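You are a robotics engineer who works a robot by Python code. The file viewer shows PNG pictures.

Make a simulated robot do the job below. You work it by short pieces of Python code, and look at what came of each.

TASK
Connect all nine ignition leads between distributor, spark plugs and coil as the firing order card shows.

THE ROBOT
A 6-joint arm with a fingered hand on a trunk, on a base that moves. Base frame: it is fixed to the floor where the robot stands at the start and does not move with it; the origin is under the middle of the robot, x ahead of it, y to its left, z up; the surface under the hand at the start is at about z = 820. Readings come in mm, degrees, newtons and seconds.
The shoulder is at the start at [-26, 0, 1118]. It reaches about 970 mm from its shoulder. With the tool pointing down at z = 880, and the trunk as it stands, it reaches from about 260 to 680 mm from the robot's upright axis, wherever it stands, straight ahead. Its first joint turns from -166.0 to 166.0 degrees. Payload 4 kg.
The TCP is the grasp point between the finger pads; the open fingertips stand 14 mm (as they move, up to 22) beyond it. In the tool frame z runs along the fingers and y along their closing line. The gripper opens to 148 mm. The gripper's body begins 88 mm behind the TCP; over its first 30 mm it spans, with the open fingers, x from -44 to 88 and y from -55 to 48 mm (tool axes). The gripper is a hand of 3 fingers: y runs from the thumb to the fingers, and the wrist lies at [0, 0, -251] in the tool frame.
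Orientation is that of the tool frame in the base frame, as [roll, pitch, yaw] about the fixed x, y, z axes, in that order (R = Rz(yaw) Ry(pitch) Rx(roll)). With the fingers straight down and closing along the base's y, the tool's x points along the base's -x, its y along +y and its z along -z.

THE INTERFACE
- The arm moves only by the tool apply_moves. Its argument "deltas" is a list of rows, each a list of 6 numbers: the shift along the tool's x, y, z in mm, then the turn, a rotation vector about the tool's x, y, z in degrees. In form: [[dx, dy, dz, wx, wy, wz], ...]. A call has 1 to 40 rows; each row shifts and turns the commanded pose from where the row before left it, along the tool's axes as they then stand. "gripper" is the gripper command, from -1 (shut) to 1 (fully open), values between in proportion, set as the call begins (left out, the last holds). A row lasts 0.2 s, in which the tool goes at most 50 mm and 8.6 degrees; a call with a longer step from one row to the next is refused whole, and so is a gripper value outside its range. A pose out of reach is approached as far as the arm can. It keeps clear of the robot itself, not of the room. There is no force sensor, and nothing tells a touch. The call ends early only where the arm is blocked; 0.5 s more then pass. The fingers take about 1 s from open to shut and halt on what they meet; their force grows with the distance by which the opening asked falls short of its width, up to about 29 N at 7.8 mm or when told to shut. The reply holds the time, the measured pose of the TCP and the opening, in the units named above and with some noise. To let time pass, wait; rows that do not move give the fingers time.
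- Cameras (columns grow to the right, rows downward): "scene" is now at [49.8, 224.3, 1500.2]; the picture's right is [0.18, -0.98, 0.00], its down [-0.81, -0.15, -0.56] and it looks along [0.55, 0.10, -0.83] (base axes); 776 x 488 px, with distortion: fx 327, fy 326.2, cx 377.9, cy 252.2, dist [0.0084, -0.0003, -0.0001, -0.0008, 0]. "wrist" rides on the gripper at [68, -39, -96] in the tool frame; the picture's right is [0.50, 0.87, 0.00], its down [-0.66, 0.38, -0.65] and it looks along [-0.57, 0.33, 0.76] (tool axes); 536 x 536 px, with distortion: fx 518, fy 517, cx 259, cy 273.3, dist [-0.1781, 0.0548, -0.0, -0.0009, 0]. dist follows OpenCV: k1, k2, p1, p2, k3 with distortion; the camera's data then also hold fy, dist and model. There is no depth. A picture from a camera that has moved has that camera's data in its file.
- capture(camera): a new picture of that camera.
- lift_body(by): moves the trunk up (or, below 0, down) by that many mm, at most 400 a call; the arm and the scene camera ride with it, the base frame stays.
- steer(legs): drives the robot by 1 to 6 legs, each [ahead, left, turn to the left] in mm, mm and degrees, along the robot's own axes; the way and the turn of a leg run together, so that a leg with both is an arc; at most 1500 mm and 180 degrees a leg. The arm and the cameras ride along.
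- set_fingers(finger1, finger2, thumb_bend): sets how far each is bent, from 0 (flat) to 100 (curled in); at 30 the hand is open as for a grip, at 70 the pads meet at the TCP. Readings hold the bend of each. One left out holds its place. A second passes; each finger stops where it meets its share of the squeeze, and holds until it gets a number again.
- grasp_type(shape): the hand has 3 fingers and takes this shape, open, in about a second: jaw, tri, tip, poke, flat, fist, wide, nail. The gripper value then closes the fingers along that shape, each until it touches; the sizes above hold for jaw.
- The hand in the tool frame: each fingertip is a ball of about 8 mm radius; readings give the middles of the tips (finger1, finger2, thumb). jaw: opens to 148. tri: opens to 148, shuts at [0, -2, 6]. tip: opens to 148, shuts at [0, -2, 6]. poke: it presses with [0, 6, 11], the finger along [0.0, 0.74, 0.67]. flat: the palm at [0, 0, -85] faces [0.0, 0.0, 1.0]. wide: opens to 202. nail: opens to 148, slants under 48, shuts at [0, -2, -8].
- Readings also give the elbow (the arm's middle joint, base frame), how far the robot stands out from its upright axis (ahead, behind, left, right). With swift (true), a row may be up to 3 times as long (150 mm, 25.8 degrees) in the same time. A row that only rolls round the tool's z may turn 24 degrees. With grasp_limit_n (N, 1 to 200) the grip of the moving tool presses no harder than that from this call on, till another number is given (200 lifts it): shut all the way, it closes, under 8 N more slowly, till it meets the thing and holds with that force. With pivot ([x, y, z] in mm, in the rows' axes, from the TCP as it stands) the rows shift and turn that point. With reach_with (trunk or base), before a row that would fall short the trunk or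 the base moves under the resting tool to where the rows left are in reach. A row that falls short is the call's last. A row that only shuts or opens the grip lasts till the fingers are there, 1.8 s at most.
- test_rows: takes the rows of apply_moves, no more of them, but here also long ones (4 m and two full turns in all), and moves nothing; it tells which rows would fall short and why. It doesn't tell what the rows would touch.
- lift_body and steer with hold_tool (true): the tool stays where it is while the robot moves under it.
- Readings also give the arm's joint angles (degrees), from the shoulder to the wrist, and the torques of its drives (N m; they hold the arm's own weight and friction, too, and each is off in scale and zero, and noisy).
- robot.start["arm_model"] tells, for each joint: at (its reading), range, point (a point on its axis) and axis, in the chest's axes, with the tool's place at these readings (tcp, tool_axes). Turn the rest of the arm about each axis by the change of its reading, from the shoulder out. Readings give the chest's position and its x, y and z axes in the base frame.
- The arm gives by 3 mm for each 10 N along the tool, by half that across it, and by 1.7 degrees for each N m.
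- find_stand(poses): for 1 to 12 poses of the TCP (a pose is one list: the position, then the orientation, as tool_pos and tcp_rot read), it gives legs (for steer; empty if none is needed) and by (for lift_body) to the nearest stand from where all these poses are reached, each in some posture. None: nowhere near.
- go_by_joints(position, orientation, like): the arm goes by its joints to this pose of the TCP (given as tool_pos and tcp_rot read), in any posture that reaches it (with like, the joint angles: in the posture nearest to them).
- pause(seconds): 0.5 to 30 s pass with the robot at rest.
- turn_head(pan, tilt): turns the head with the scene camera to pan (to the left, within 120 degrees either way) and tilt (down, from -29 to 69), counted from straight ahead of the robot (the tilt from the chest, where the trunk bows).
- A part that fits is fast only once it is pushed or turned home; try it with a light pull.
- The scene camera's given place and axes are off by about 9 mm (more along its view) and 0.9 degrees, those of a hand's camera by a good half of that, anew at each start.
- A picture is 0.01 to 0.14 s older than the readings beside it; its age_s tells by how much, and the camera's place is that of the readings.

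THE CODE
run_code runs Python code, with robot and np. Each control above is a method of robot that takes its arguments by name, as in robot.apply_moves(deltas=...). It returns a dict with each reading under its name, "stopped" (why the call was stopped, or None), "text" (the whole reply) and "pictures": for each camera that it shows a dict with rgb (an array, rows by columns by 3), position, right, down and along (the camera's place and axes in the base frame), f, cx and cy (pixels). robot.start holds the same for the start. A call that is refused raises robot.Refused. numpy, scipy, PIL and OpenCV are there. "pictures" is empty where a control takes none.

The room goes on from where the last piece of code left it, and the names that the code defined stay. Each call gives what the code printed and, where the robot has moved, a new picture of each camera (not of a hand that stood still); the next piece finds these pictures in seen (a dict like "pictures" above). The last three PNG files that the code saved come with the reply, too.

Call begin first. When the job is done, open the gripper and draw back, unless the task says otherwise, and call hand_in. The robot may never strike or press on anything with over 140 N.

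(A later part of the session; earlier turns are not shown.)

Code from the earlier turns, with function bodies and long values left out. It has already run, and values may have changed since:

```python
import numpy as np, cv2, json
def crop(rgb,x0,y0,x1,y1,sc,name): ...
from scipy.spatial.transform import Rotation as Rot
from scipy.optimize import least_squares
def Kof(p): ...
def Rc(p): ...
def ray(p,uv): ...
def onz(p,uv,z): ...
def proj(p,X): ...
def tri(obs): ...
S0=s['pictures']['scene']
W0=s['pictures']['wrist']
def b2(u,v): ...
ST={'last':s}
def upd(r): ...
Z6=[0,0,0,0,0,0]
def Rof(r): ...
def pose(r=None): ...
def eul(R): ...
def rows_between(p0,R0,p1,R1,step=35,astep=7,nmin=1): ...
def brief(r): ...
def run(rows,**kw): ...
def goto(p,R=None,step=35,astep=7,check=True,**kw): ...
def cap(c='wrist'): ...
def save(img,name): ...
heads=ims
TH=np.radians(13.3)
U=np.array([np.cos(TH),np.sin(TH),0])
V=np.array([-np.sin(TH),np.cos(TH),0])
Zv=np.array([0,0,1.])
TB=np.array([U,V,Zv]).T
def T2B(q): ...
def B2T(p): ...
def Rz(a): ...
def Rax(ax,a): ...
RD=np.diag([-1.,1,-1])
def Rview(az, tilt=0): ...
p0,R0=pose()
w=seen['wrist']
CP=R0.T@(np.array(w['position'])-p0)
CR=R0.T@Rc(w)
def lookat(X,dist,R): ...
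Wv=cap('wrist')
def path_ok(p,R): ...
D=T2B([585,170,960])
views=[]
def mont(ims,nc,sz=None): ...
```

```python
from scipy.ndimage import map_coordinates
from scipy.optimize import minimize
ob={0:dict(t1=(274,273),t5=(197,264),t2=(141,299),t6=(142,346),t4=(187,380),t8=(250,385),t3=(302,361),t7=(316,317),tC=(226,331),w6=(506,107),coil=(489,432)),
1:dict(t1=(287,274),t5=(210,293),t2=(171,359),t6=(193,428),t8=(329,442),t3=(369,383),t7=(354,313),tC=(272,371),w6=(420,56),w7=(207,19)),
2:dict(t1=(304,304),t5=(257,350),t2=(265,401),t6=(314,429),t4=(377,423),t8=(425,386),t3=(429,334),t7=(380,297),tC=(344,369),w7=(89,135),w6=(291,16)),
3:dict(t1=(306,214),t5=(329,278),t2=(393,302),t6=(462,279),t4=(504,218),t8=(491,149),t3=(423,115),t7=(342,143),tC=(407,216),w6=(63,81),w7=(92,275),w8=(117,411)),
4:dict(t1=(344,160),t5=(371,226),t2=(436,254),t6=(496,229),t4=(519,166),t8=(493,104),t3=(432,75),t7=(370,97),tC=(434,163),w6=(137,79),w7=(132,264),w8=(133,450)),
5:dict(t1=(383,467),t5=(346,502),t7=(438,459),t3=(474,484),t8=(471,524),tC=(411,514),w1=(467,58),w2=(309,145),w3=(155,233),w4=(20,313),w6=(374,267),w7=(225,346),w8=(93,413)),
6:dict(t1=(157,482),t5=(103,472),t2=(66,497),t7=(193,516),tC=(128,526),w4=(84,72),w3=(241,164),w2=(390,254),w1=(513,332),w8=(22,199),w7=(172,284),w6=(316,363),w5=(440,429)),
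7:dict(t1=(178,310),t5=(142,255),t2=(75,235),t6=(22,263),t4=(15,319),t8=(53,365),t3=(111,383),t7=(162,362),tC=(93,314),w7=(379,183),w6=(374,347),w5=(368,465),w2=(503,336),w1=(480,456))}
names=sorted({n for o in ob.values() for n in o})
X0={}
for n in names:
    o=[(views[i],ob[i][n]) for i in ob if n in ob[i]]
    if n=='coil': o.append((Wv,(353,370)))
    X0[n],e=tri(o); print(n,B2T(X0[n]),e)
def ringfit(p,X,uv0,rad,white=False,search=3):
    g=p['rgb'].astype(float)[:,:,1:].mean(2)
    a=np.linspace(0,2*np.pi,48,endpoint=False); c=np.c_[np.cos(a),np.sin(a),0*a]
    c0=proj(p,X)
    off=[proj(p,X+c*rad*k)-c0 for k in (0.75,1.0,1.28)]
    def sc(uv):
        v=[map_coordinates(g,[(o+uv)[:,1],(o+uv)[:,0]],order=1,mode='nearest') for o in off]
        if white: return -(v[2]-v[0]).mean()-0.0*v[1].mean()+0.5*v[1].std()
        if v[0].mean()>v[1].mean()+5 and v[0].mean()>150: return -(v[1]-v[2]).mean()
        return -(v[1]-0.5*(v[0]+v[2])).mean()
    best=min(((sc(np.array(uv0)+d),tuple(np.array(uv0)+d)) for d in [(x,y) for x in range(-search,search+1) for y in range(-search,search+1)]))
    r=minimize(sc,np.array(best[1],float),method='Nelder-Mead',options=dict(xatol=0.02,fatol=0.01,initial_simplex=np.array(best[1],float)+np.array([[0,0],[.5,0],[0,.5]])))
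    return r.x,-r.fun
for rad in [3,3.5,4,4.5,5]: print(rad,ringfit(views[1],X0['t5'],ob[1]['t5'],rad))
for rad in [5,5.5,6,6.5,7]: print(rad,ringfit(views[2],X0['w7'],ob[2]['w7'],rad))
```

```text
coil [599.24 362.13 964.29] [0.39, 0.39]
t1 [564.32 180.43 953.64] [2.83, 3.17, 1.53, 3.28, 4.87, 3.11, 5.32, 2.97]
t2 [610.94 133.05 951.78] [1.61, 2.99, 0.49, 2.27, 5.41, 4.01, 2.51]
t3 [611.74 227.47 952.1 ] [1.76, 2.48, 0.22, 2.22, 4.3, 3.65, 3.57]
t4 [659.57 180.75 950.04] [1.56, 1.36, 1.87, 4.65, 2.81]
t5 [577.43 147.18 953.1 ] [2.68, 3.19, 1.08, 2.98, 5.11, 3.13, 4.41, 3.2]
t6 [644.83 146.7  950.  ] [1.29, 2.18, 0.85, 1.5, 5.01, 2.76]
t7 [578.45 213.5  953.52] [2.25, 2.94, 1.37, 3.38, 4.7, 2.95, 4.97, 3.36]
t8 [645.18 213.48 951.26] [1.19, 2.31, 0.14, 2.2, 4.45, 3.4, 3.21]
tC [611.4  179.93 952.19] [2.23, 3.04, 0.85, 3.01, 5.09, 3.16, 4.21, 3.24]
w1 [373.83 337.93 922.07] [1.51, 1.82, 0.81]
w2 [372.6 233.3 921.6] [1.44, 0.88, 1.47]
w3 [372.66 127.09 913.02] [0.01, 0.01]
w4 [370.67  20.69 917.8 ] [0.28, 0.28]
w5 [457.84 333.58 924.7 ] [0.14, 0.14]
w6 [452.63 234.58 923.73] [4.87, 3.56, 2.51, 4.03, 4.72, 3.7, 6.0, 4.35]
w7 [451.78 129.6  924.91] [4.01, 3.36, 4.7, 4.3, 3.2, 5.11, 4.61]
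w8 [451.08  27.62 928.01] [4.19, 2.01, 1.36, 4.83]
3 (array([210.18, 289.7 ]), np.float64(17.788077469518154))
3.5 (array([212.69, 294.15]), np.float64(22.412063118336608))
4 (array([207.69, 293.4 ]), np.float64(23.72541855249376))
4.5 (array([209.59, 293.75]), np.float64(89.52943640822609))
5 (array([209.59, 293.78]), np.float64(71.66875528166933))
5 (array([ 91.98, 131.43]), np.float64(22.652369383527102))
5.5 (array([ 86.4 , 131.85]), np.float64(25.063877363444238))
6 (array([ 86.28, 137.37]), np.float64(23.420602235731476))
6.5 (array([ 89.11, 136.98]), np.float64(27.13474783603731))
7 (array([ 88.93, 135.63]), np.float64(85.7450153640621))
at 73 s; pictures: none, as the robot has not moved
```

```python
obr={}
for i in ob:
    obr[i]={}
    for n,uv in ob[i].items():
        rad=7.1 if n[0]=='w' else 4.65
        u,sc=ringfit(views[i],X0[n],uv,rad,white=(n=='t1'),search=1)
        if np.linalg.norm(u-uv)>2: print('far',i,n,u-uv,sc); u=np.array(uv,float)
        obr[i][n]=u
def adj(p,x,mode):
    q=dict(p)
    if mode=='cam': R=Rc(p); pos=np.array(p['position'])
    else: R=p['tR']@CR; pos=p['tp']+p['tR']@np.array([68,-39,-96.])
    q['position']=pos+R@x[:3]; R2=R@Rot.from_rotvec(np.radians(x[3:6])).as_matrix()
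    q['right'],q['down'],q['along']=R2.T
    return q
nm=[n for n in names if n!='coil']
def BA(mode,sp=None,sa=None):
    nv=len(views)
    def f(z):
        x=z[:6];P=z[6:6+3*len(nm)].reshape(-1,3);res=[]
        E=z[6+3*len(nm):].reshape(-1,6)
        for i in obr:
            q=adj(views[i],x+(E[i] if sp else 0),mode); ns=[n for n in obr[i] if n in nm]
            res.append((proj(q,P[[nm.index(n) for n in ns]])-np.array([obr[i][n] for n in ns])).ravel()/0.3)
        if sp: res.append((E/np.array([sp]*3+[sa]*3)).ravel())
        return np.concatenate(res)
    z0=np.r_[np.zeros(6),np.concatenate([X0[n] for n in nm]),np.zeros(6*nv if sp else 0)]
    r=least_squares(f,z0); return r
for mode in ['cam','tool']:
    r=BA(mode); print(mode,r.x[:6],'rms px',np.sqrt(np.mean(r.fun**2))*0.3)
    r=BA(mode,1.0,0.1); print(mode,r.x[:6],'rms px',np.sqrt(np.mean(r.fun[:-48]**2))*0.3); print(r.x[-48:].reshape(-1,6))
    for n,P in zip(nm,r.x[6:6+3*len(nm)].reshape(-1,3)): print(n,B2T(P))
```

```text
cam [ 1.31  1.42 14.18 -0.16  0.02 -0.31] rms px 1.023730603716401
cam [-0.45  1.3  14.57 -0.17  0.37 -0.33] rms px 0.04918657795245726
[[-0.11 -0.01  0.89 -0.   -0.01 -0.01]
 [ 0.3  -0.21 -0.52  0.05  0.06  0.  ]
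 [-1.08 -0.23 -0.37 -0.   -0.03 -0.02]
 [ 0.88 -0.41 -0.18 -0.02  0.01  0.06]
 [ 0.1   0.35 -0.22 -0.01  0.01 -0.01]
 [-0.39 -0.2   0.45  0.04 -0.06  0.07]
 [-0.06  0.29 -0.09 -0.03 -0.02 -0.01]
 [ 0.34  0.43  0.05 -0.03  0.04 -0.08]]
t1 [562.57 180.1  954.34]
t2 [606.28 135.8  954.46]
t3 [606.88 223.89 954.37]
t4 [650.6  179.57 954.45]
t5 [575.27 148.89 954.41]
t6 [637.55 148.49 954.45]
t7 [575.63 211.18 954.43]
t8 [637.94 210.79 954.44]
tC [606.61 179.84 954.4 ]
w1 [377.24 331.41 924.21]
w2 [376.68 231.29 924.1 ]
w3 [376.16 131.1  924.12]
w4 [375.5   31.19 924.47]
w5 [457.37 330.93 924.32]
w6 [456.78 230.8  924.12]
w7 [456.04 130.71 924.42]
w8 [455.47  30.69 924.53]
tool [-0.09  1.78 16.79 -0.28  0.19 -0.22] rms px 1.134103953252974
tool [-0.74  2.44 14.54 -0.11  0.38 -0.41] rms px 0.07939341680813695
[[-0.    0.97  0.13 -0.1   0.   -0.05]
 [-0.45  0.4  -0.94  0.11  0.05 -0.15]
 [ 0.73  0.12  0.18  0.04  0.03 -0.07]
 [-0.13 -0.91  0.05 -0.02  0.1  -0.03]
 [-0.69  0.16  0.67 -0.06 -0.05  0.11]
 [ 0.17 -0.09  0.69  0.1  -0.02  0.11]
 [-0.46 -0.35  0.26 -0.02 -0.09  0.14]
 [ 0.83 -0.31 -1.03 -0.06 -0.02 -0.04]]
t1 [562.7  181.18 956.49]
t2 [606.35 137.11 956.63]
t3 [606.78 224.91 956.53]
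t4 [650.4  180.82 956.62]
t5 [575.42 150.1  956.57]
t6 [637.47 149.82 956.61]
t7 [575.66 212.18 956.58]
t8 [637.75 211.91 956.62]
tC [606.6  181.   956.57]
w1 [377.64 331.14 927.03]
w2 [377.29 231.7  926.69]
w3 [377.07 131.9  925.87]
w4 [376.65  32.14 926.15]
w5 [457.43 331.18 926.74]
w6 [457.13 231.5  926.42]
w7 [456.62 131.76 926.66]
w8 [456.32  32.07 926.76]
at 73 s; pictures: none, as the robot has not moved
```

```python
r=BA('cam',0.6,0.05); WX=r.x[:6].copy(); print(WX)
SOCK={n:P for n,P in zip(nm,r.x[6:6+3*len(nm)].reshape(-1,3))}
SX=np.zeros(6)
def fix(p):
    return adj(p,WX if p['rgb'].shape[1]==536 else SX,'cam')
SOCK['coil'],e=tri([(fix(views[0]),obr[0]['coil']),(fix(Wv),(353,370))]); print(B2T(SOCK['coil']),e)
Sb=seen['scene']
so=[(S0,{'w1':b2(306,682),'w2':b2(520,671),'w3':b2(731,661),'w4':b2(940,650),'w5':b2(321,535),'w6':b2(520,526),'w7':b2(716,518),'w8':b2(911,509),'t1':b2(608,323),'t4':b2(601,208),'t3':b2(525,267),'t2':b2(683,261),'tC':b2(604,264),'coil':b2(257,274)}),
(Sb,{'w1':(349.5,324.5),'w2':(399,312),'w3':(444.5,301),'w4':(488,290),'w5':(341,291.5),'w6':(387,281),'w7':(430,271),'w8':(471,262),'t1':(394.5,233),'coil':(311,236)}),
(heads[0],{'w1':(170.5,316),'w2':(222,277),'w3':(269,242),'w4':(311.5,209.5),'w5':(148,283.5),'w6':(198,247),'w7':(244,214),'w8':(286,183),'t1':(180.5,183.5)}),
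(heads[1],{'w1':(464,230),'w2':(507,266),'w3':(553.5,306),'w4':(604,350),'w5':(491,204),'w6':(533,238),'w7':(579,276),'w8':(629.5,316),'t1':(600,212)})]
def f(x): return np.concatenate([(proj(adj(p,x,'cam'),[SOCK[n] for n in o])-np.array(list(o.values()))).ravel() for p,o in so])
r=least_squares(f,np.zeros(6),loss='soft_l1'); SX=r.x; print(SX,np.sqrt(np.mean(r.fun**2)))
print('boot6 tip',B2T(tri([(fix(views[4]),(493,507)),(fix(views[2]),(137,440)),(fix(views[3]),(438,398))])[0]))
print('bolt',B2T(tri([(fix(views[4]),(308,265)),(fix(views[0]),(203,103)),(fix(views[7]),(200,160))])[0]))
def capf(c='wrist'): return fix(cap(c))
```

```text
[-0.34  1.44 14.56 -0.14  0.35 -0.29]
[606.98 369.85 955.01] [0.2, 0.2]
[ 8.47  0.72 10.82  0.95  0.66  0.63] 0.6387217678180078
boot6 tip [704.52 -51.98 828.11]
bolt [558.69 132.36 832.21]
at 73 s; pictures: none, as the robot has not moved
```

```python
S0f=fix(S0)
E0={}
for n,uv in dict(p1=(284,114),b1=(1018,87),p2=(84,153),b2=(848,137),p3=(404,191),b4=(548,176),b5=(470,249),p5=(1258,222),p6=(107,312),b6=(938,271),p7=(972,140),b7=(1195,905),p8=(1047,120),b8=(1307,857)).items():
    E0[n]=B2T(onz(S0f,b2(*uv),828)); print(n,E0[n])
for uv in [(51,331),(257,320),(0,414),(665,379),(543,152),(133,163),(54,312),(252,303),(265,237)]: print(uv,B2T(onz(S0f,uv,822)))
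def settle(): return upd(robot.pause(seconds=0.5))
tgt=T2B([300,-110,828])
goto(T2B([400,0,1080]),Rview(180,10))
cl=[]
for az,tilt,d in [(180,30,200),(100,10,200)]:
    R=Rview(az,tilt); p=lookat(tgt,d,R); print(B2T(p))
    p[2]=max(p[2],900)
    goto(p+[0,0,80],R); brief(goto(p,R)); settle(); cl.append(capf())
save(mont([cv2.resize(v['rgb'],None,fx=1.5,fy=1.5,interpolation=cv2.INTER_CUBIC) for v in cl],2),'a.png')
```

```text
p1 [894.32 408.84 828.  ]
b1 [ 892.08 -151.14  828.  ]
p2 [859.69 550.83 828.  ]
b2 [843.92 -11.59 828.  ]
p3 [806.3 315.9 828. ]
b4 [815.65 212.38 828.  ]
b5 [746.23 268.27 828.  ]
p5 [ 738.57 -286.68  828.  ]
p6 [702.81 508.73 828.  ]
b6 [706.12 -51.89 828.  ]
p7 [ 835.06 -103.12  828.  ]
b7 [275.27 -95.09 828.  ]
p8 [ 853.46 -164.19  828.  ]
b8 [ 295.35 -159.34  828.  ]
(51, 331) [411.98 867.27 822.  ]
(257, 320) [409.03 439.76 822.  ]
(0, 414) [253.82 877.99 822.  ]
(665, 379) [ 234.8  -376.44  822.  ]
(543, 152) [ 930.4 -383.7  822. ]
(133, 163) [951.81 891.08 822.  ]
(54, 312) [456.55 882.8  822.  ]
(252, 303) [450.97 456.97 822.  ]
(265, 237) [638.64 453.05 822.  ]
[ 281.71 -109.09  902.88]
t 78.8 pos [297.8, -40.1, 903.0] rot [-163.6, -25.9, 159.8] J [34.5, 36.0, 0.0, 99.2, -14.1, 64.0, -86.5] stop None
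[293.46 -67.7  892.11]
OFF by [ 0.24 -3.73  9.5 ] 3.9
time: 83.0
tool_pos: [301.4, -2.1, 909.5]
tcp_rot: [-177.4, -11.7, 83.2]
finger_gap: 147.9
shape: jaw
bend: [19.0, 30.0, 29.0]
fingertips: [[84.2, 43.4, -0.2], [-71.3, 41.5, 5.8], [-0.2, -82.6, 6.2]]
joint angles: [45.2, 24.5, 0.0, 116.5, 22.1, 43.1, -43.2]
joint torques: [-3.56, -5.85, -0.12, -0.68, -0.29, -0.7, 0.42]
elbow: [135.2, 87.2, 1419.0]
joints allow a turn about the tool's z of: [210.0,
t 83.0 pos [301.4, -2.1, 909.5] rot [-177.4, -11.7, 83.2] J [45.2, 24.5, 0.0, 116.5, 22.1, 43.1, -43.2] stop None
at 83 s; pictures: scene, wrist, a.png
```

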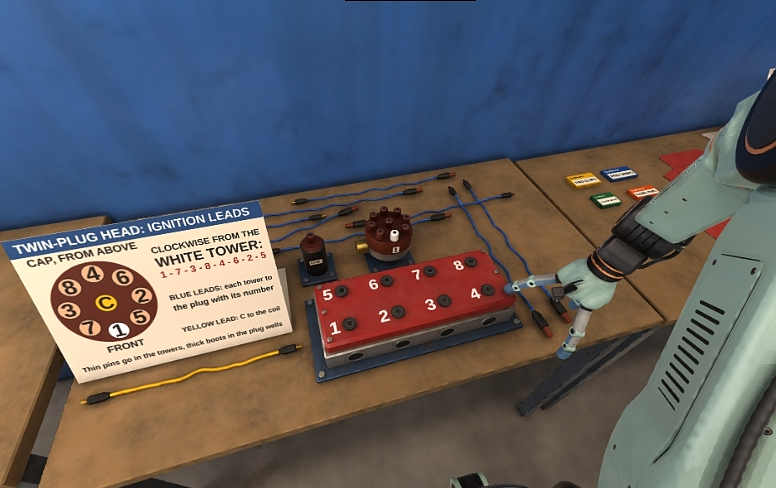

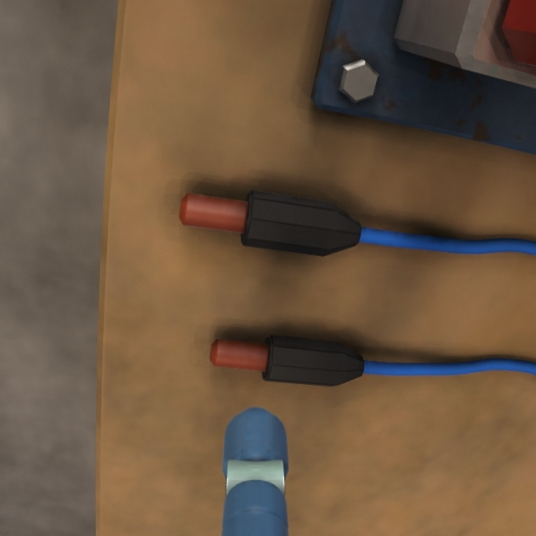

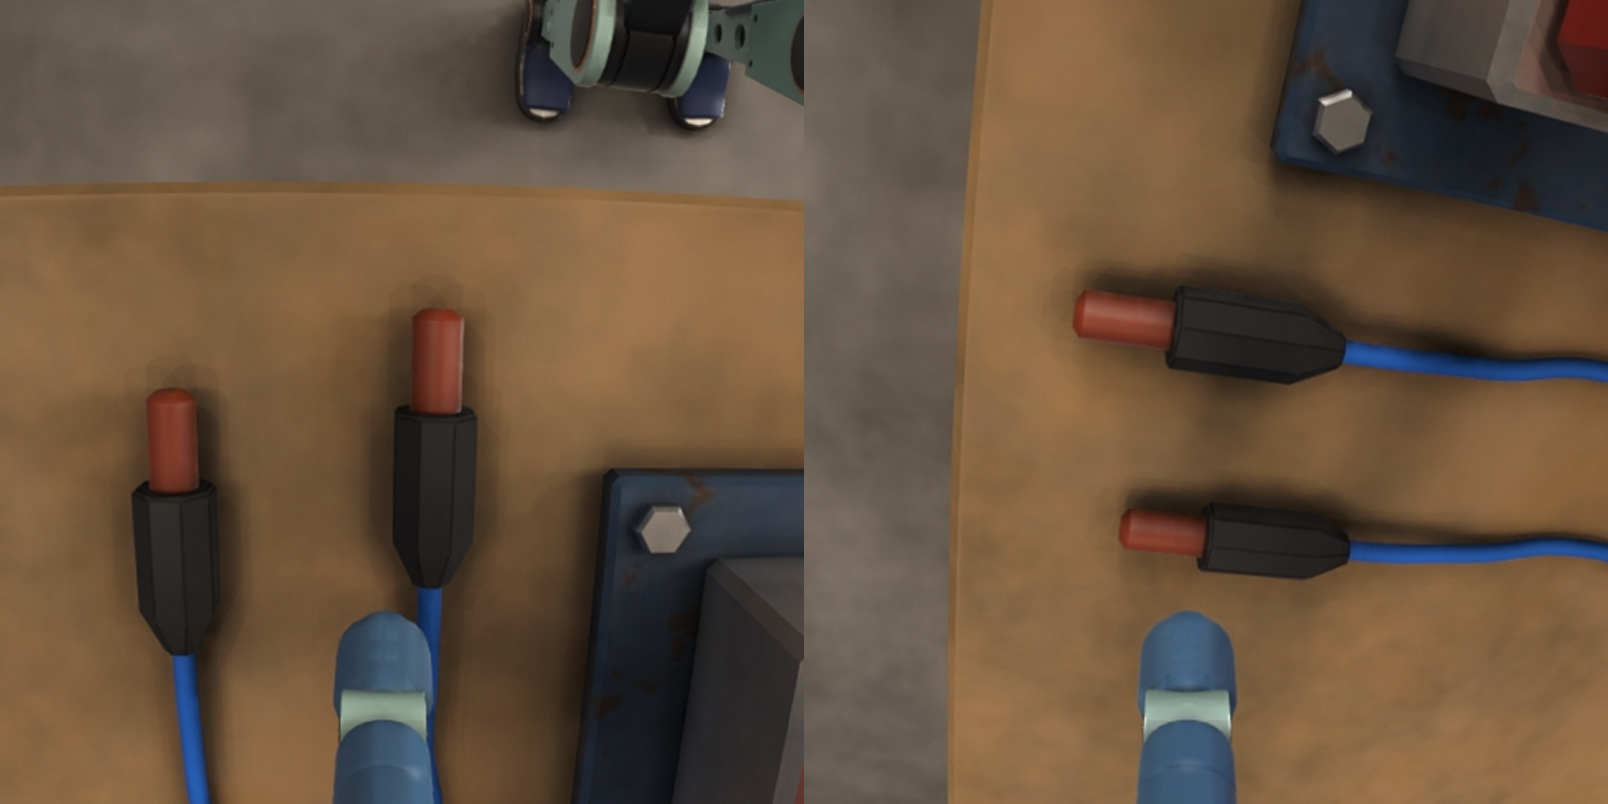

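```python
p,R=pose(); r=goto(p+[0,0,110],R,check=False); r=settle(); print(r['text'])
A,B=cl
def c0(u,v): return (u/1.5-0.17,v/1.5-0.17)
def c1(u,v): return ((u-804)/1.5-0.17,v/1.5-0.17)
for n,a,b in [('tip7',(438,310),(1076,313)),('rear7',(430,587),(1345,353)),('tip8',(171,391),(1121,529)),('rear8',(184,654),(1349,551)),('bolt',(664,530),(1343,124))]:
    X,e=tri([(A,c0(*a)),(B,c1(*b))]); print(n,B2T(X),e)
for uv in [(394,450),(477,450),(413,350),(463,350),(437,409),(434,548),(418,600),(442,600)]: print(uv,B2T(onz(A,c0(*uv),829)))
print(B2T(onz(A,c0(400,190),820)))
```

```text
time: 85.3
tool_pos: [306.7, 5.6, 1008.9]
tcp_rot: [-175.1, -8.9, 82.8]
finger_gap: 147.3
shape: jaw
bend: [30.0, 30.0, 30.0]
fingertips: [[70.8, 40.9, 5.8], [-71.3, 41.5, 5.8], [-0.2, -82.6, 6.2]]
joint angles: [43.6, 13.9, 0.0, 111.7, 13.8, 57.5, -32.1]
joint torques: [1.63, -13.53, -0.12, -6.7, 0.1, 0.23, -0.05]
elbow: [90.1, 122.6, 1453.8]
trunk travel left (down, up): [-268.0, 49.0]
robot x, y, heading: [-42.5, 183.8, 13.2]
stands out: [375.0, 283.0, 351.0, 357.0]
chest position: [-97.0, 171.7, 1121.9]
chest axes: [[0.9644, 0.2247, -0.1393], [-0.2269, 0.9739, 0.0], [0.1357, 0.0316, 0.9902]]
head pan, tilt: [-15.0, 50.0]
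tip7 [275.74 -97.83 826.5 ] [0.13, 0.13]
rear7 [345.47 -98.34 827.13] [0.4, 0.4]
tip8 [ 295.4 -161.4  828.2] [0.21, 0.21]
rear8 [ 364.96 -161.97  828.04] [0.18, 0.18]
bolt [328.23 -41.33 833.12] [0.36, 0.36]
(394, 450) [ 308.95 -107.83  829.  ]
(477, 450) [308.8  -87.92 829.  ]
(413, 350) [ 284.88 -103.65  829.  ]
(463, 350) [284.74 -91.94 829.  ]
(437, 409) [298.87 -97.75 829.  ]
(434, 548) [333.79 -97.68 829.  ]
(418, 600) [ 347.77 -101.36  829.  ]
(442, 600) [347.75 -95.32 829.  ]
[ 247.27 -106.94  820.  ]
at 85 s; pictures: scene, wrist
```

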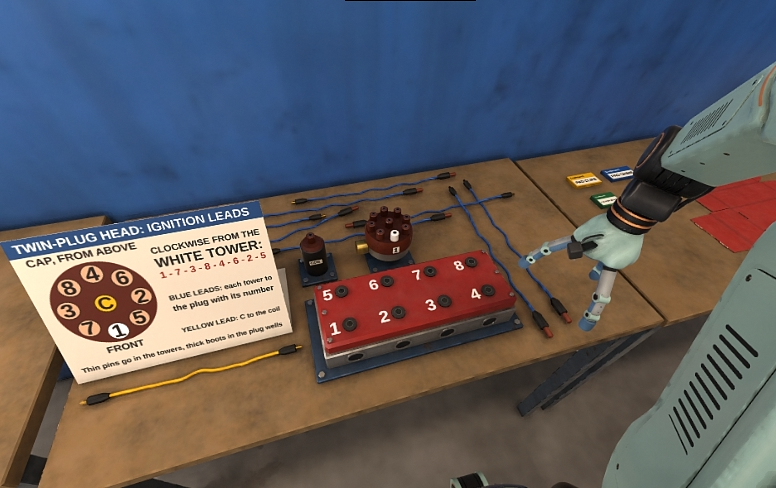

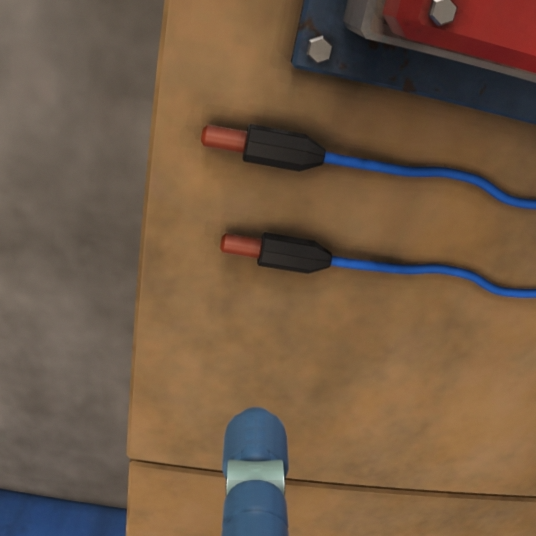

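```python
CMD={}
def tcp_from_cam():
    p=cap('wrist'); R=Rc(p)@CR0.T; return np.array(p['position'])-R@CP0,R
CP0=np.array([68,-39,-96.]); CR0=Rot.from_matrix(np.array([v['tR'].T@Rc(v) for v in views])).mean().as_matrix()
print(CR0, np.mean([v['tR'].T@(v['position']-v['tp']) for v in views],0))
goto(T2B([330,0,1150]),Rview(180,0))
r=robot.turn_head(pan=-5,tilt=25); upd(r); p=capf('scene'); print(B2T(p['position']),B2T(p['along']))
def Rtool(zd,xd):
    z=np.array(zd,float);z/=np.linalg.norm(z);x=np.array(xd,float);x-=z*(x@z);x/=np.linalg.norm(x);return np.array([x,np.cross(z,x),z]).T
Rh=Rtool(T2B([0.2,1,-0.5]),T2B([-1,0,0]))
print(path_ok(T2B([330,420,1330]),Rh))
```

```text
[[ 0.5  -0.66 -0.57]
 [ 0.87  0.38  0.33]
 [ 0.   -0.65  0.76]] [ 66.85 -39.12 -95.42]
[  86.    380.36 1545.16] [ 0.91 -0.09 -0.41]
{'stopped': None, 'text': 'every row is in reach\nfingertips at the last pose, as now bent (base frame): [[148.0, 503.0, 1358.0], [289.0, 514.0, 1369.0], [232.0, 455.0, 1253.0]]', 'every row is in reach': '', 'fingertips at the last pose, as now bent (base frame)': [[148.0, 503.0, 1358.0], [289.0, 514.0, 1369.0], [232.0, 455.0, 1253.0]], 'pictures': {}}
at 89 s; pictures: scene, wrist
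```

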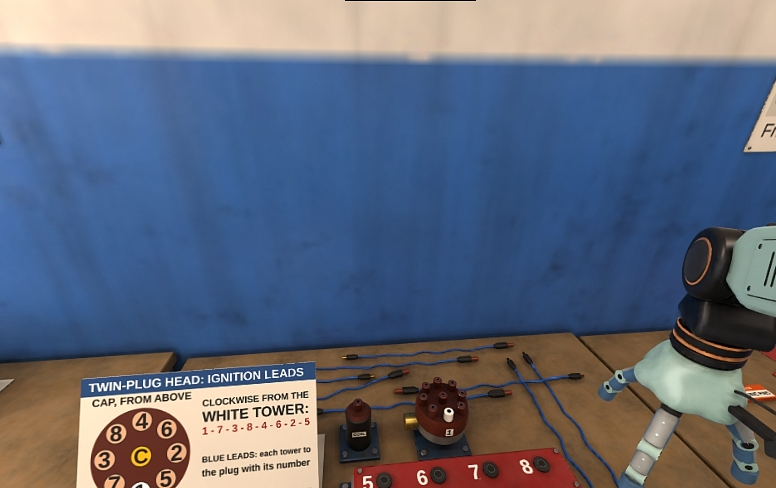

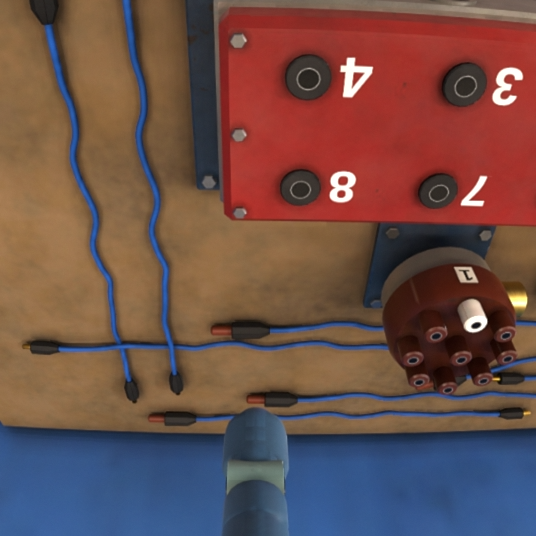

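```python
Rh=Rtool(T2B([0,1,0]),T2B([-0.5,0,-0.866]))
ph=T2B([330,420,1400])
print(path_ok(ph,Rh)['text'])
goto(T2B([380,200,1280]),Rtool(T2B([0,1,-1]),T2B([-1,0,0])))
r=goto(ph,Rh,gripper=-0.75); brief(r)
upd(robot.turn_head(pan=-2,tilt=22))
hp=[]
for roll in [0,-30,-60,-120]:
    r=goto(ph,Rh@Rz(roll),astep=20); settle(); brief(r); p=capf('scene'); p['tips']=ST['last']['fingertips']; hp.append(p)
    print(roll, 'cam in tool',p['tR'].T@(p['position']-p['tp']))
save(mont([cv2.resize(v['rgb'][120:380,290:680],None,fx=2.4,fy=2.4,interpolation=cv2.INTER_CUBIC) for v in hp],2),'a.png')
```

```text
every row is in reach
fingertips at the last pose, as now bent (base frame): [[153.0, 475.0, 1358.0], [222.0, 491.0, 1481.0], [291.0, 508.0, 1358.0]]
OFF by [-1.7   0.85  2.5 ] 0.3
time: 91.5
tool_pos: [322.1, 282.9, 1282.5]
tcp_rot: [135.2, -0.2, -166.5]
finger_gap: 147.3
shape: jaw
bend: [30.0, 30.0, 30.0]
fingertips: [[70.8, 40.9, 5.8], [-71.3, 41.5, 5.8], [-0.2, -82.6, 6.2]]
joint angles: [24.7, 0.8, 0.0, 92.0, 43.6, 100.1, -115.3]
joint torques: [0.67, -10.89, -0.16, -7.67, 0.73, 0.45, -0.03]
elbow: [22.8, 180.5, 1484.4]
joints allow a turn about the tool's z of: [280.0
OFF by [ 2.97 -1.65 -3.5 ] 0.4
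time: 94.3
tool_pos: [227.5, 483.0, 1396.5]
tcp_rot: [90.4, 59.7, -166.3]
finger_gap: 16.0
shape: jaw
bend: [69.0, 69.0, 65.0]
fingertips: [[9.7, 6.4, 4.4], [-10.2, 5.5, 3.6], [-0.6, -14.2, 5.4]]
joint angles: [3.7, -10.2, 0.0, 114.5, 88.8, 93.6, -172.1]
joint torques: [0.64, -8.42, -0.2, -7.77, 1.05, 0.47, 0.0]
elbow: [-44.3, 185.7, 1494.7]
joints allow a turn about the tool's z of: [340.0, 0.0]

t 94.3 pos [227.5, 483.0, 1396.5] rot [90.4, 59.7, -166.3] J [3.7, -10.2, 0.0, 114.5, 88.8, 93.6, -172.1] stop None
t 96.5 pos [223.5, 484.7, 1399.6] rot [89.6, 60.2, -167.1] J [3.4, -10.6, 0.0, 114.7, 89.3, 93.5, -172.3] stop None
0 cam in tool [-11.89 284.46 -34.03]
OFF by [-0.93 -0.55  0.2 ] 29.8
time: 97.9
tool_pos: [223.6, 484.1, 1400.2]
tcp_rot: [89.6, 60.2, -167.1]
finger_gap: 18.3
shape: jaw
bend: [65.0, 65.0, 65.0]
fingertips: [[15.2, 8.8, 6.4], [-15.2, 9.2, 6.4], [0.3, -17.3, 6.3]]
joint angles: [3.4, -10.6, 0.0, 114.6, 89.3, 93.5, -172.2]
joint torques: [0.25, -8.16, -0.2, -8.18, 1.02, 0.42, -0.02]
elbow: [-50.0, 185.0, 1491.8]
out of reach, approached as far as the arm can: row 1 
t 97.9 pos [223.6, 484.1, 1400.2] rot [89.6, 60.2, -167.1] J [3.4, -10.6, 0.0, 114.6, 89.3, 93.5, -172.2] stop None
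-30 cam in tool [-11.35 284.19 -33.31]
OFF by [-0.73 -0.05  2.  ] 59.3
time: 98.8
tool_pos: [223.8, 484.6, 1402.0]
tcp_rot: [89.5, 60.7, -167.0]
finger_gap: 18.3
shape: jaw
bend: [65.0, 65.0, 65.0]
fingertips: [[15.2, 8.8, 6.4], [-15.2, 9.2, 6.4], [0.3, -17.3, 6.3]]
joint angles: [3.4, -10.7, 0.0, 114.4, 89.3, 93.5, -172.5]
joint torques: [0.3, -8.18, -0.16, -8.09, 0.99, 0.43, -0.08]
elbow: [-50.0, 185.0, 1491.8]
out of reach, approached as far as the arm can: row 1 
t 98.8 pos [223.8, 484.6, 1402.0] rot [89.5, 60.7, -167.0] J [3.4, -10.7, 0.0, 114.4, 89.3, 93.5, -172.5] stop None
-60 cam in tool [-12.13 283.49 -32.86]
OFF by [-1.03  0.05  1.7 ] 119.3
time: 99.7
tool_pos: [223.5, 484.7, 1401.7]
tcp_rot: [89.5, 60.7, -167.0]
finger_gap: 18.3
shape: jaw
bend: [65.0, 65.0, 65.0]
fingertips: [[15.2, 8.8, 6.4], [-15.2, 9.2, 6.4], [0.3, -17.3, 6.3]]
joint angles: [3.4, -10.7, 0.0, 114.3, 89.3, 93.5, -172.3]
joint torques: [0.24, -8.29, -0.07, -8.11, 1.01, 0.46, -0.01]
elbow: [-50.0, 185.0, 1491.8]
out of reach, approached as far as the arm can: row 1
t 99.7 pos [223.5, 484.7, 1401.7] rot [89.5, 60.7, -167.0] J [3.4, -10.7, 0.0, 114.3, 89.3, 93.5, -172.3] stop None
-120 cam in tool [-12.52 283.4  -33.03]
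at 100 s; pictures: scene, wrist, a.png
```

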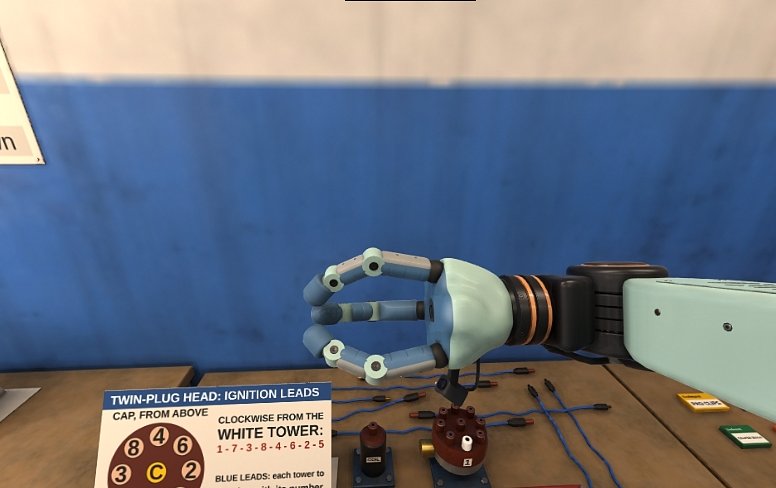

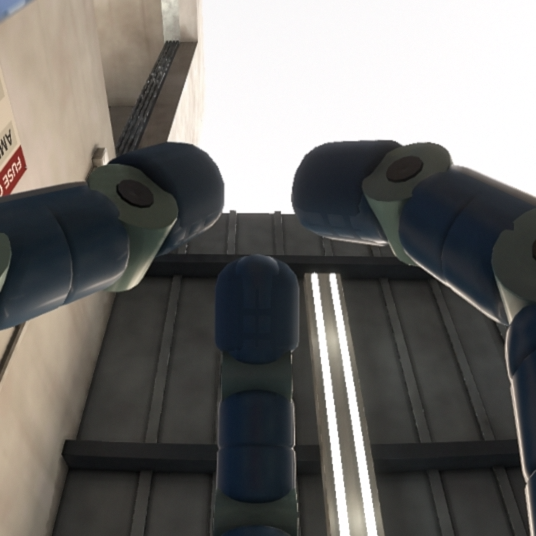

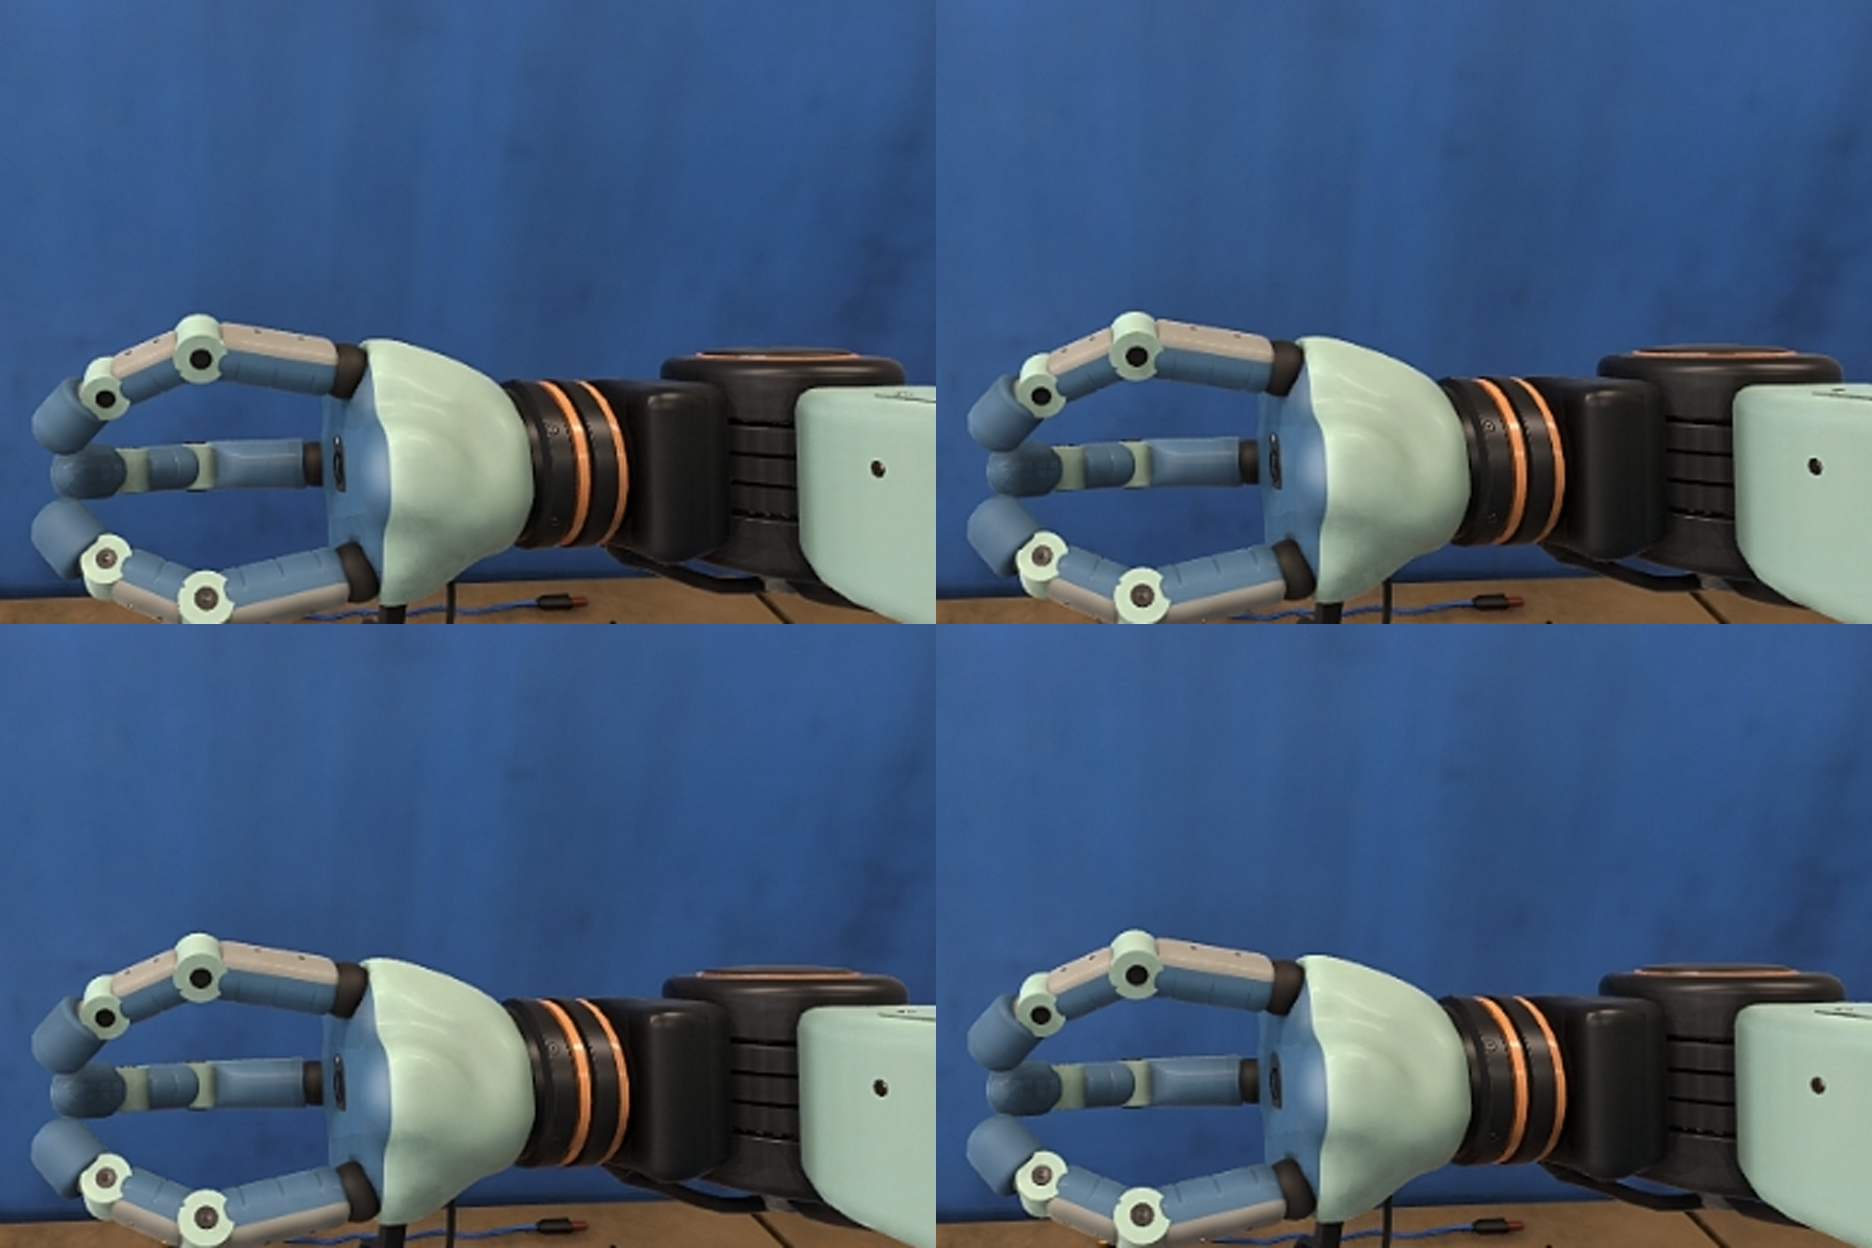

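```python
upd(robot.turn_head(pan=-8,tilt=30))
hp=[]
def shot():
    settle(); p=capf('scene'); p['tips']=ST['last']['fingertips']; hp.append(p)
    print('cam in tool',p['tR'].T@(p['position']-p['tp']),p['tips'],ST['last']['bend'])
r=goto(ph,Rh@Rz(90),astep=20); shot()
upd(robot.grasp_type(shape='nail')); run([Z6]*3,gripper=-0.75); shot()
upd(robot.grasp_type(shape='jaw')); shot()
run([Z6]*3,gripper=-0.75)
r=goto(ph,Rh@Rz(210),astep=20); shot()
def overlay_grid(p,sc,box):
    x0,y0,x1,y1=box
    im=cv2.resize(p['rgb'][y0:y1,x0:x1],None,fx=sc,fy=sc,interpolation=cv2.INTER_CUBIC)
    for t in list(p['tips'])+[[0,0,0],[0,0,-85],[0,0,-251]]:
        uv=(proj(p,p['tp']+p['tR']@np.array(t))-[x0,y0]+0.5)*sc-0.5
        cv2.circle(im,tuple(int(round(x)) for x in uv),3,(255,0,0),-1)
    return im
save(mont([overlay_grid(v,3,(260,140,580,380)) for v in hp],2),'a.png')
```

```text
cam in tool [279.98  -6.53 -46.39] [[15.2, 8.8, 6.4], [-15.2, 9.2, 6.4], [0.3, -17.3, 6.3]] [65.0, 65.0, 65.0]
cam in tool [279.98  -6.53 -46.39] [[15.6, 7.7, -7.7], [-14.9, 9.6, -7.5], [-0.4, -17.0, -8.2]] [71.0, 71.0, 58.0]
cam in tool [279.96  -6.52 -46.29] [[71.5, 39.5, 5.1], [-70.1, 41.0, 5.4], [0.3, -82.3, 6.5]] [30.0, 30.0, 30.0]
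cam in tool [-146.49 -242.49  -46.11] [[14.0, 7.8, 5.3], [-14.8, 7.8, 6.0], [-0.5, -17.0, 5.6]] [65.0, 65.0, 65.0]
at 115 s; pictures: scene, wrist, a.png
```

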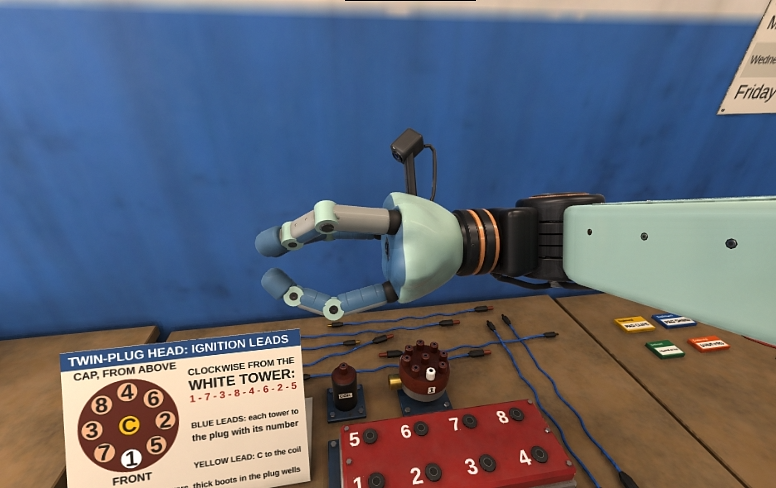

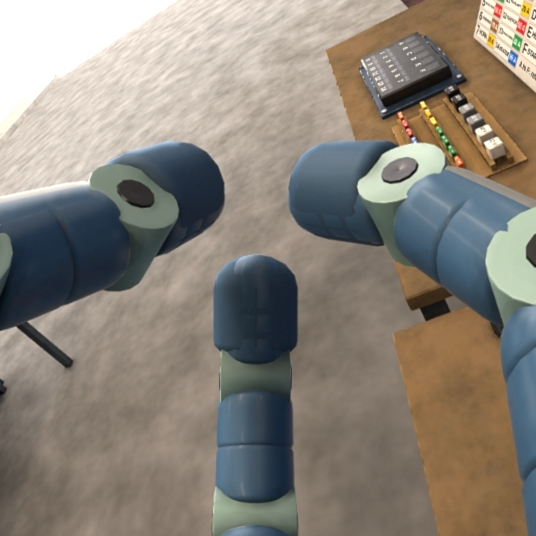

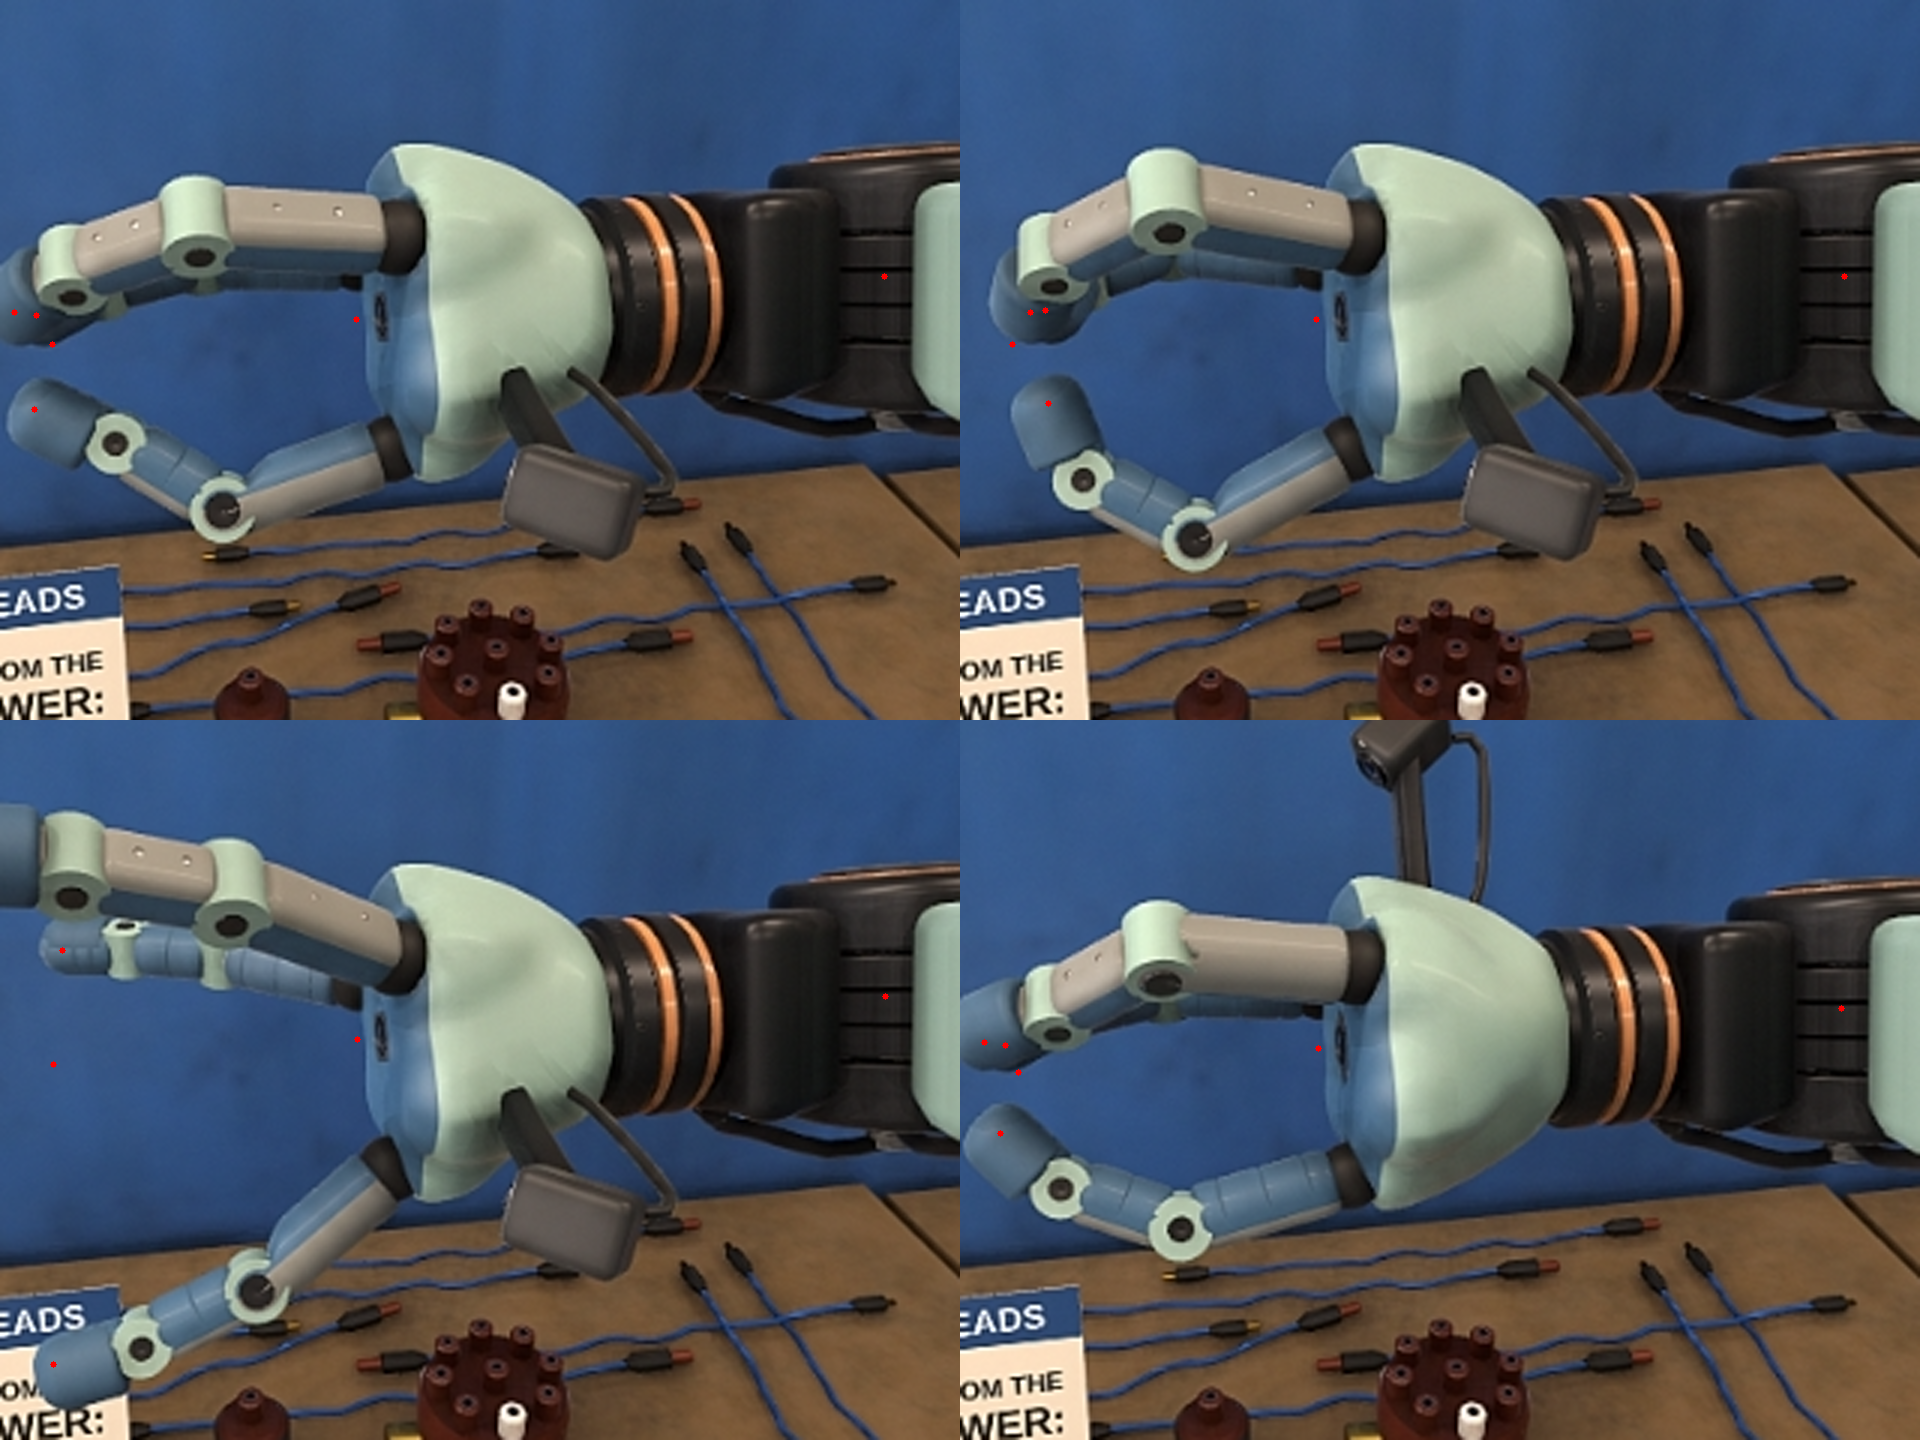

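```python
def onplane_tool(p,uv,n,off=0):
    o,d=ray(p,uv); o=p['tR'].T@(o-p['tp']); d=p['tR'].T@d; n=np.array(n,float)
    return o+d*(off-o@n)/(d@n)
def m3(u,v,k): return (260+(u-960*(k%2))/3-0.33,140+(v-720*(k//2))/3-0.33)
for k,pts in [(0,[(113,443),(222,512),(395,448)]),(1,[(1081,480),(1193,540),(1350,448)]),(2,[(141,1350),(256,1291),(388,1167)])]:
    print(k,[onplane_tool(hp[k],m3(*q,k),[1,0,0],9)[1:] for q in pts])
print('outline',[onplane_tool(hp[0],m3(*q,0),[1,0,0],0)[1:] for q in [(8,410),(45,379),(25,445),(72,468),(105,412),(225,543),(430,481),(400,143),(600,198),(620,395),(760,190),(760,396),(780,165),(900,143)]])
n2=np.array([-0.5,-0.866,0]);e2=np.array([-0.866,0.5,0])
def pl(q,off): X=onplane_tool(hp[3],m3(*q,3),n2,off); return np.array([X@e2,X[2]])
print('f2',[pl(q,9) for q in [(1060,1189),(1180,1229),(1355,1177)]],[pl(q,0) for q in [(965,1140),(1000,1104),(1010,1198),(1180,1260),(1385,1208)]])
p=hp[3]
print('cam',[ (lambda X:np.array([X@e2,X[2]]))(onplane_tool(p,q,n2,0)) for q in [(391,147),(409,128),(423,138),(402,163),(437,160)]])
```

```text
0 [array([-28.14, -15.05]), array([-49.78, -42.38]), array([-37.11, -91.55])]
1 [array([-38.29, -16.33]), array([-57.72, -44.71]), array([-36.97, -90.14])]
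2 [array([-79.06, -18.18]), array([-66.84, -50.11]), array([-36.62, -89.5 ])]
outline [array([-17.06,  13.19]), array([-9.45,  2.74]), array([-27.08,   9.49]), array([-34.66,  -2.45]), array([-20.05, -12.56]), array([-60.01, -42.36]), array([ -48.7 , -102.48]), array([  50.1 , -102.21]), array([  30.16, -161.33]), array([ -29.08, -162.23]), array([  29.26, -212.41]), array([ -33.46, -206.58]), array([  36.5 , -219.64]), array([  40.89, -260.17])]
f2 [array([ 32.98, -10.16]), array([ 47.07, -41.43]), array([ 37.37, -91.34])] [array([17.86, 15.53]), array([8.68, 5.46]), array([35.07,  4.71]), array([ 57.21, -40.6 ]), array([  48.3 , -100.97])]
cam [array([ -89.38, -102.98]), array([-105.8 , -120.65]), array([ -96.44, -132.73]), array([ -74.77, -111.71]), array([ -76.13, -144.03])]
at 115 s; pictures: none, as the robot has not moved
```

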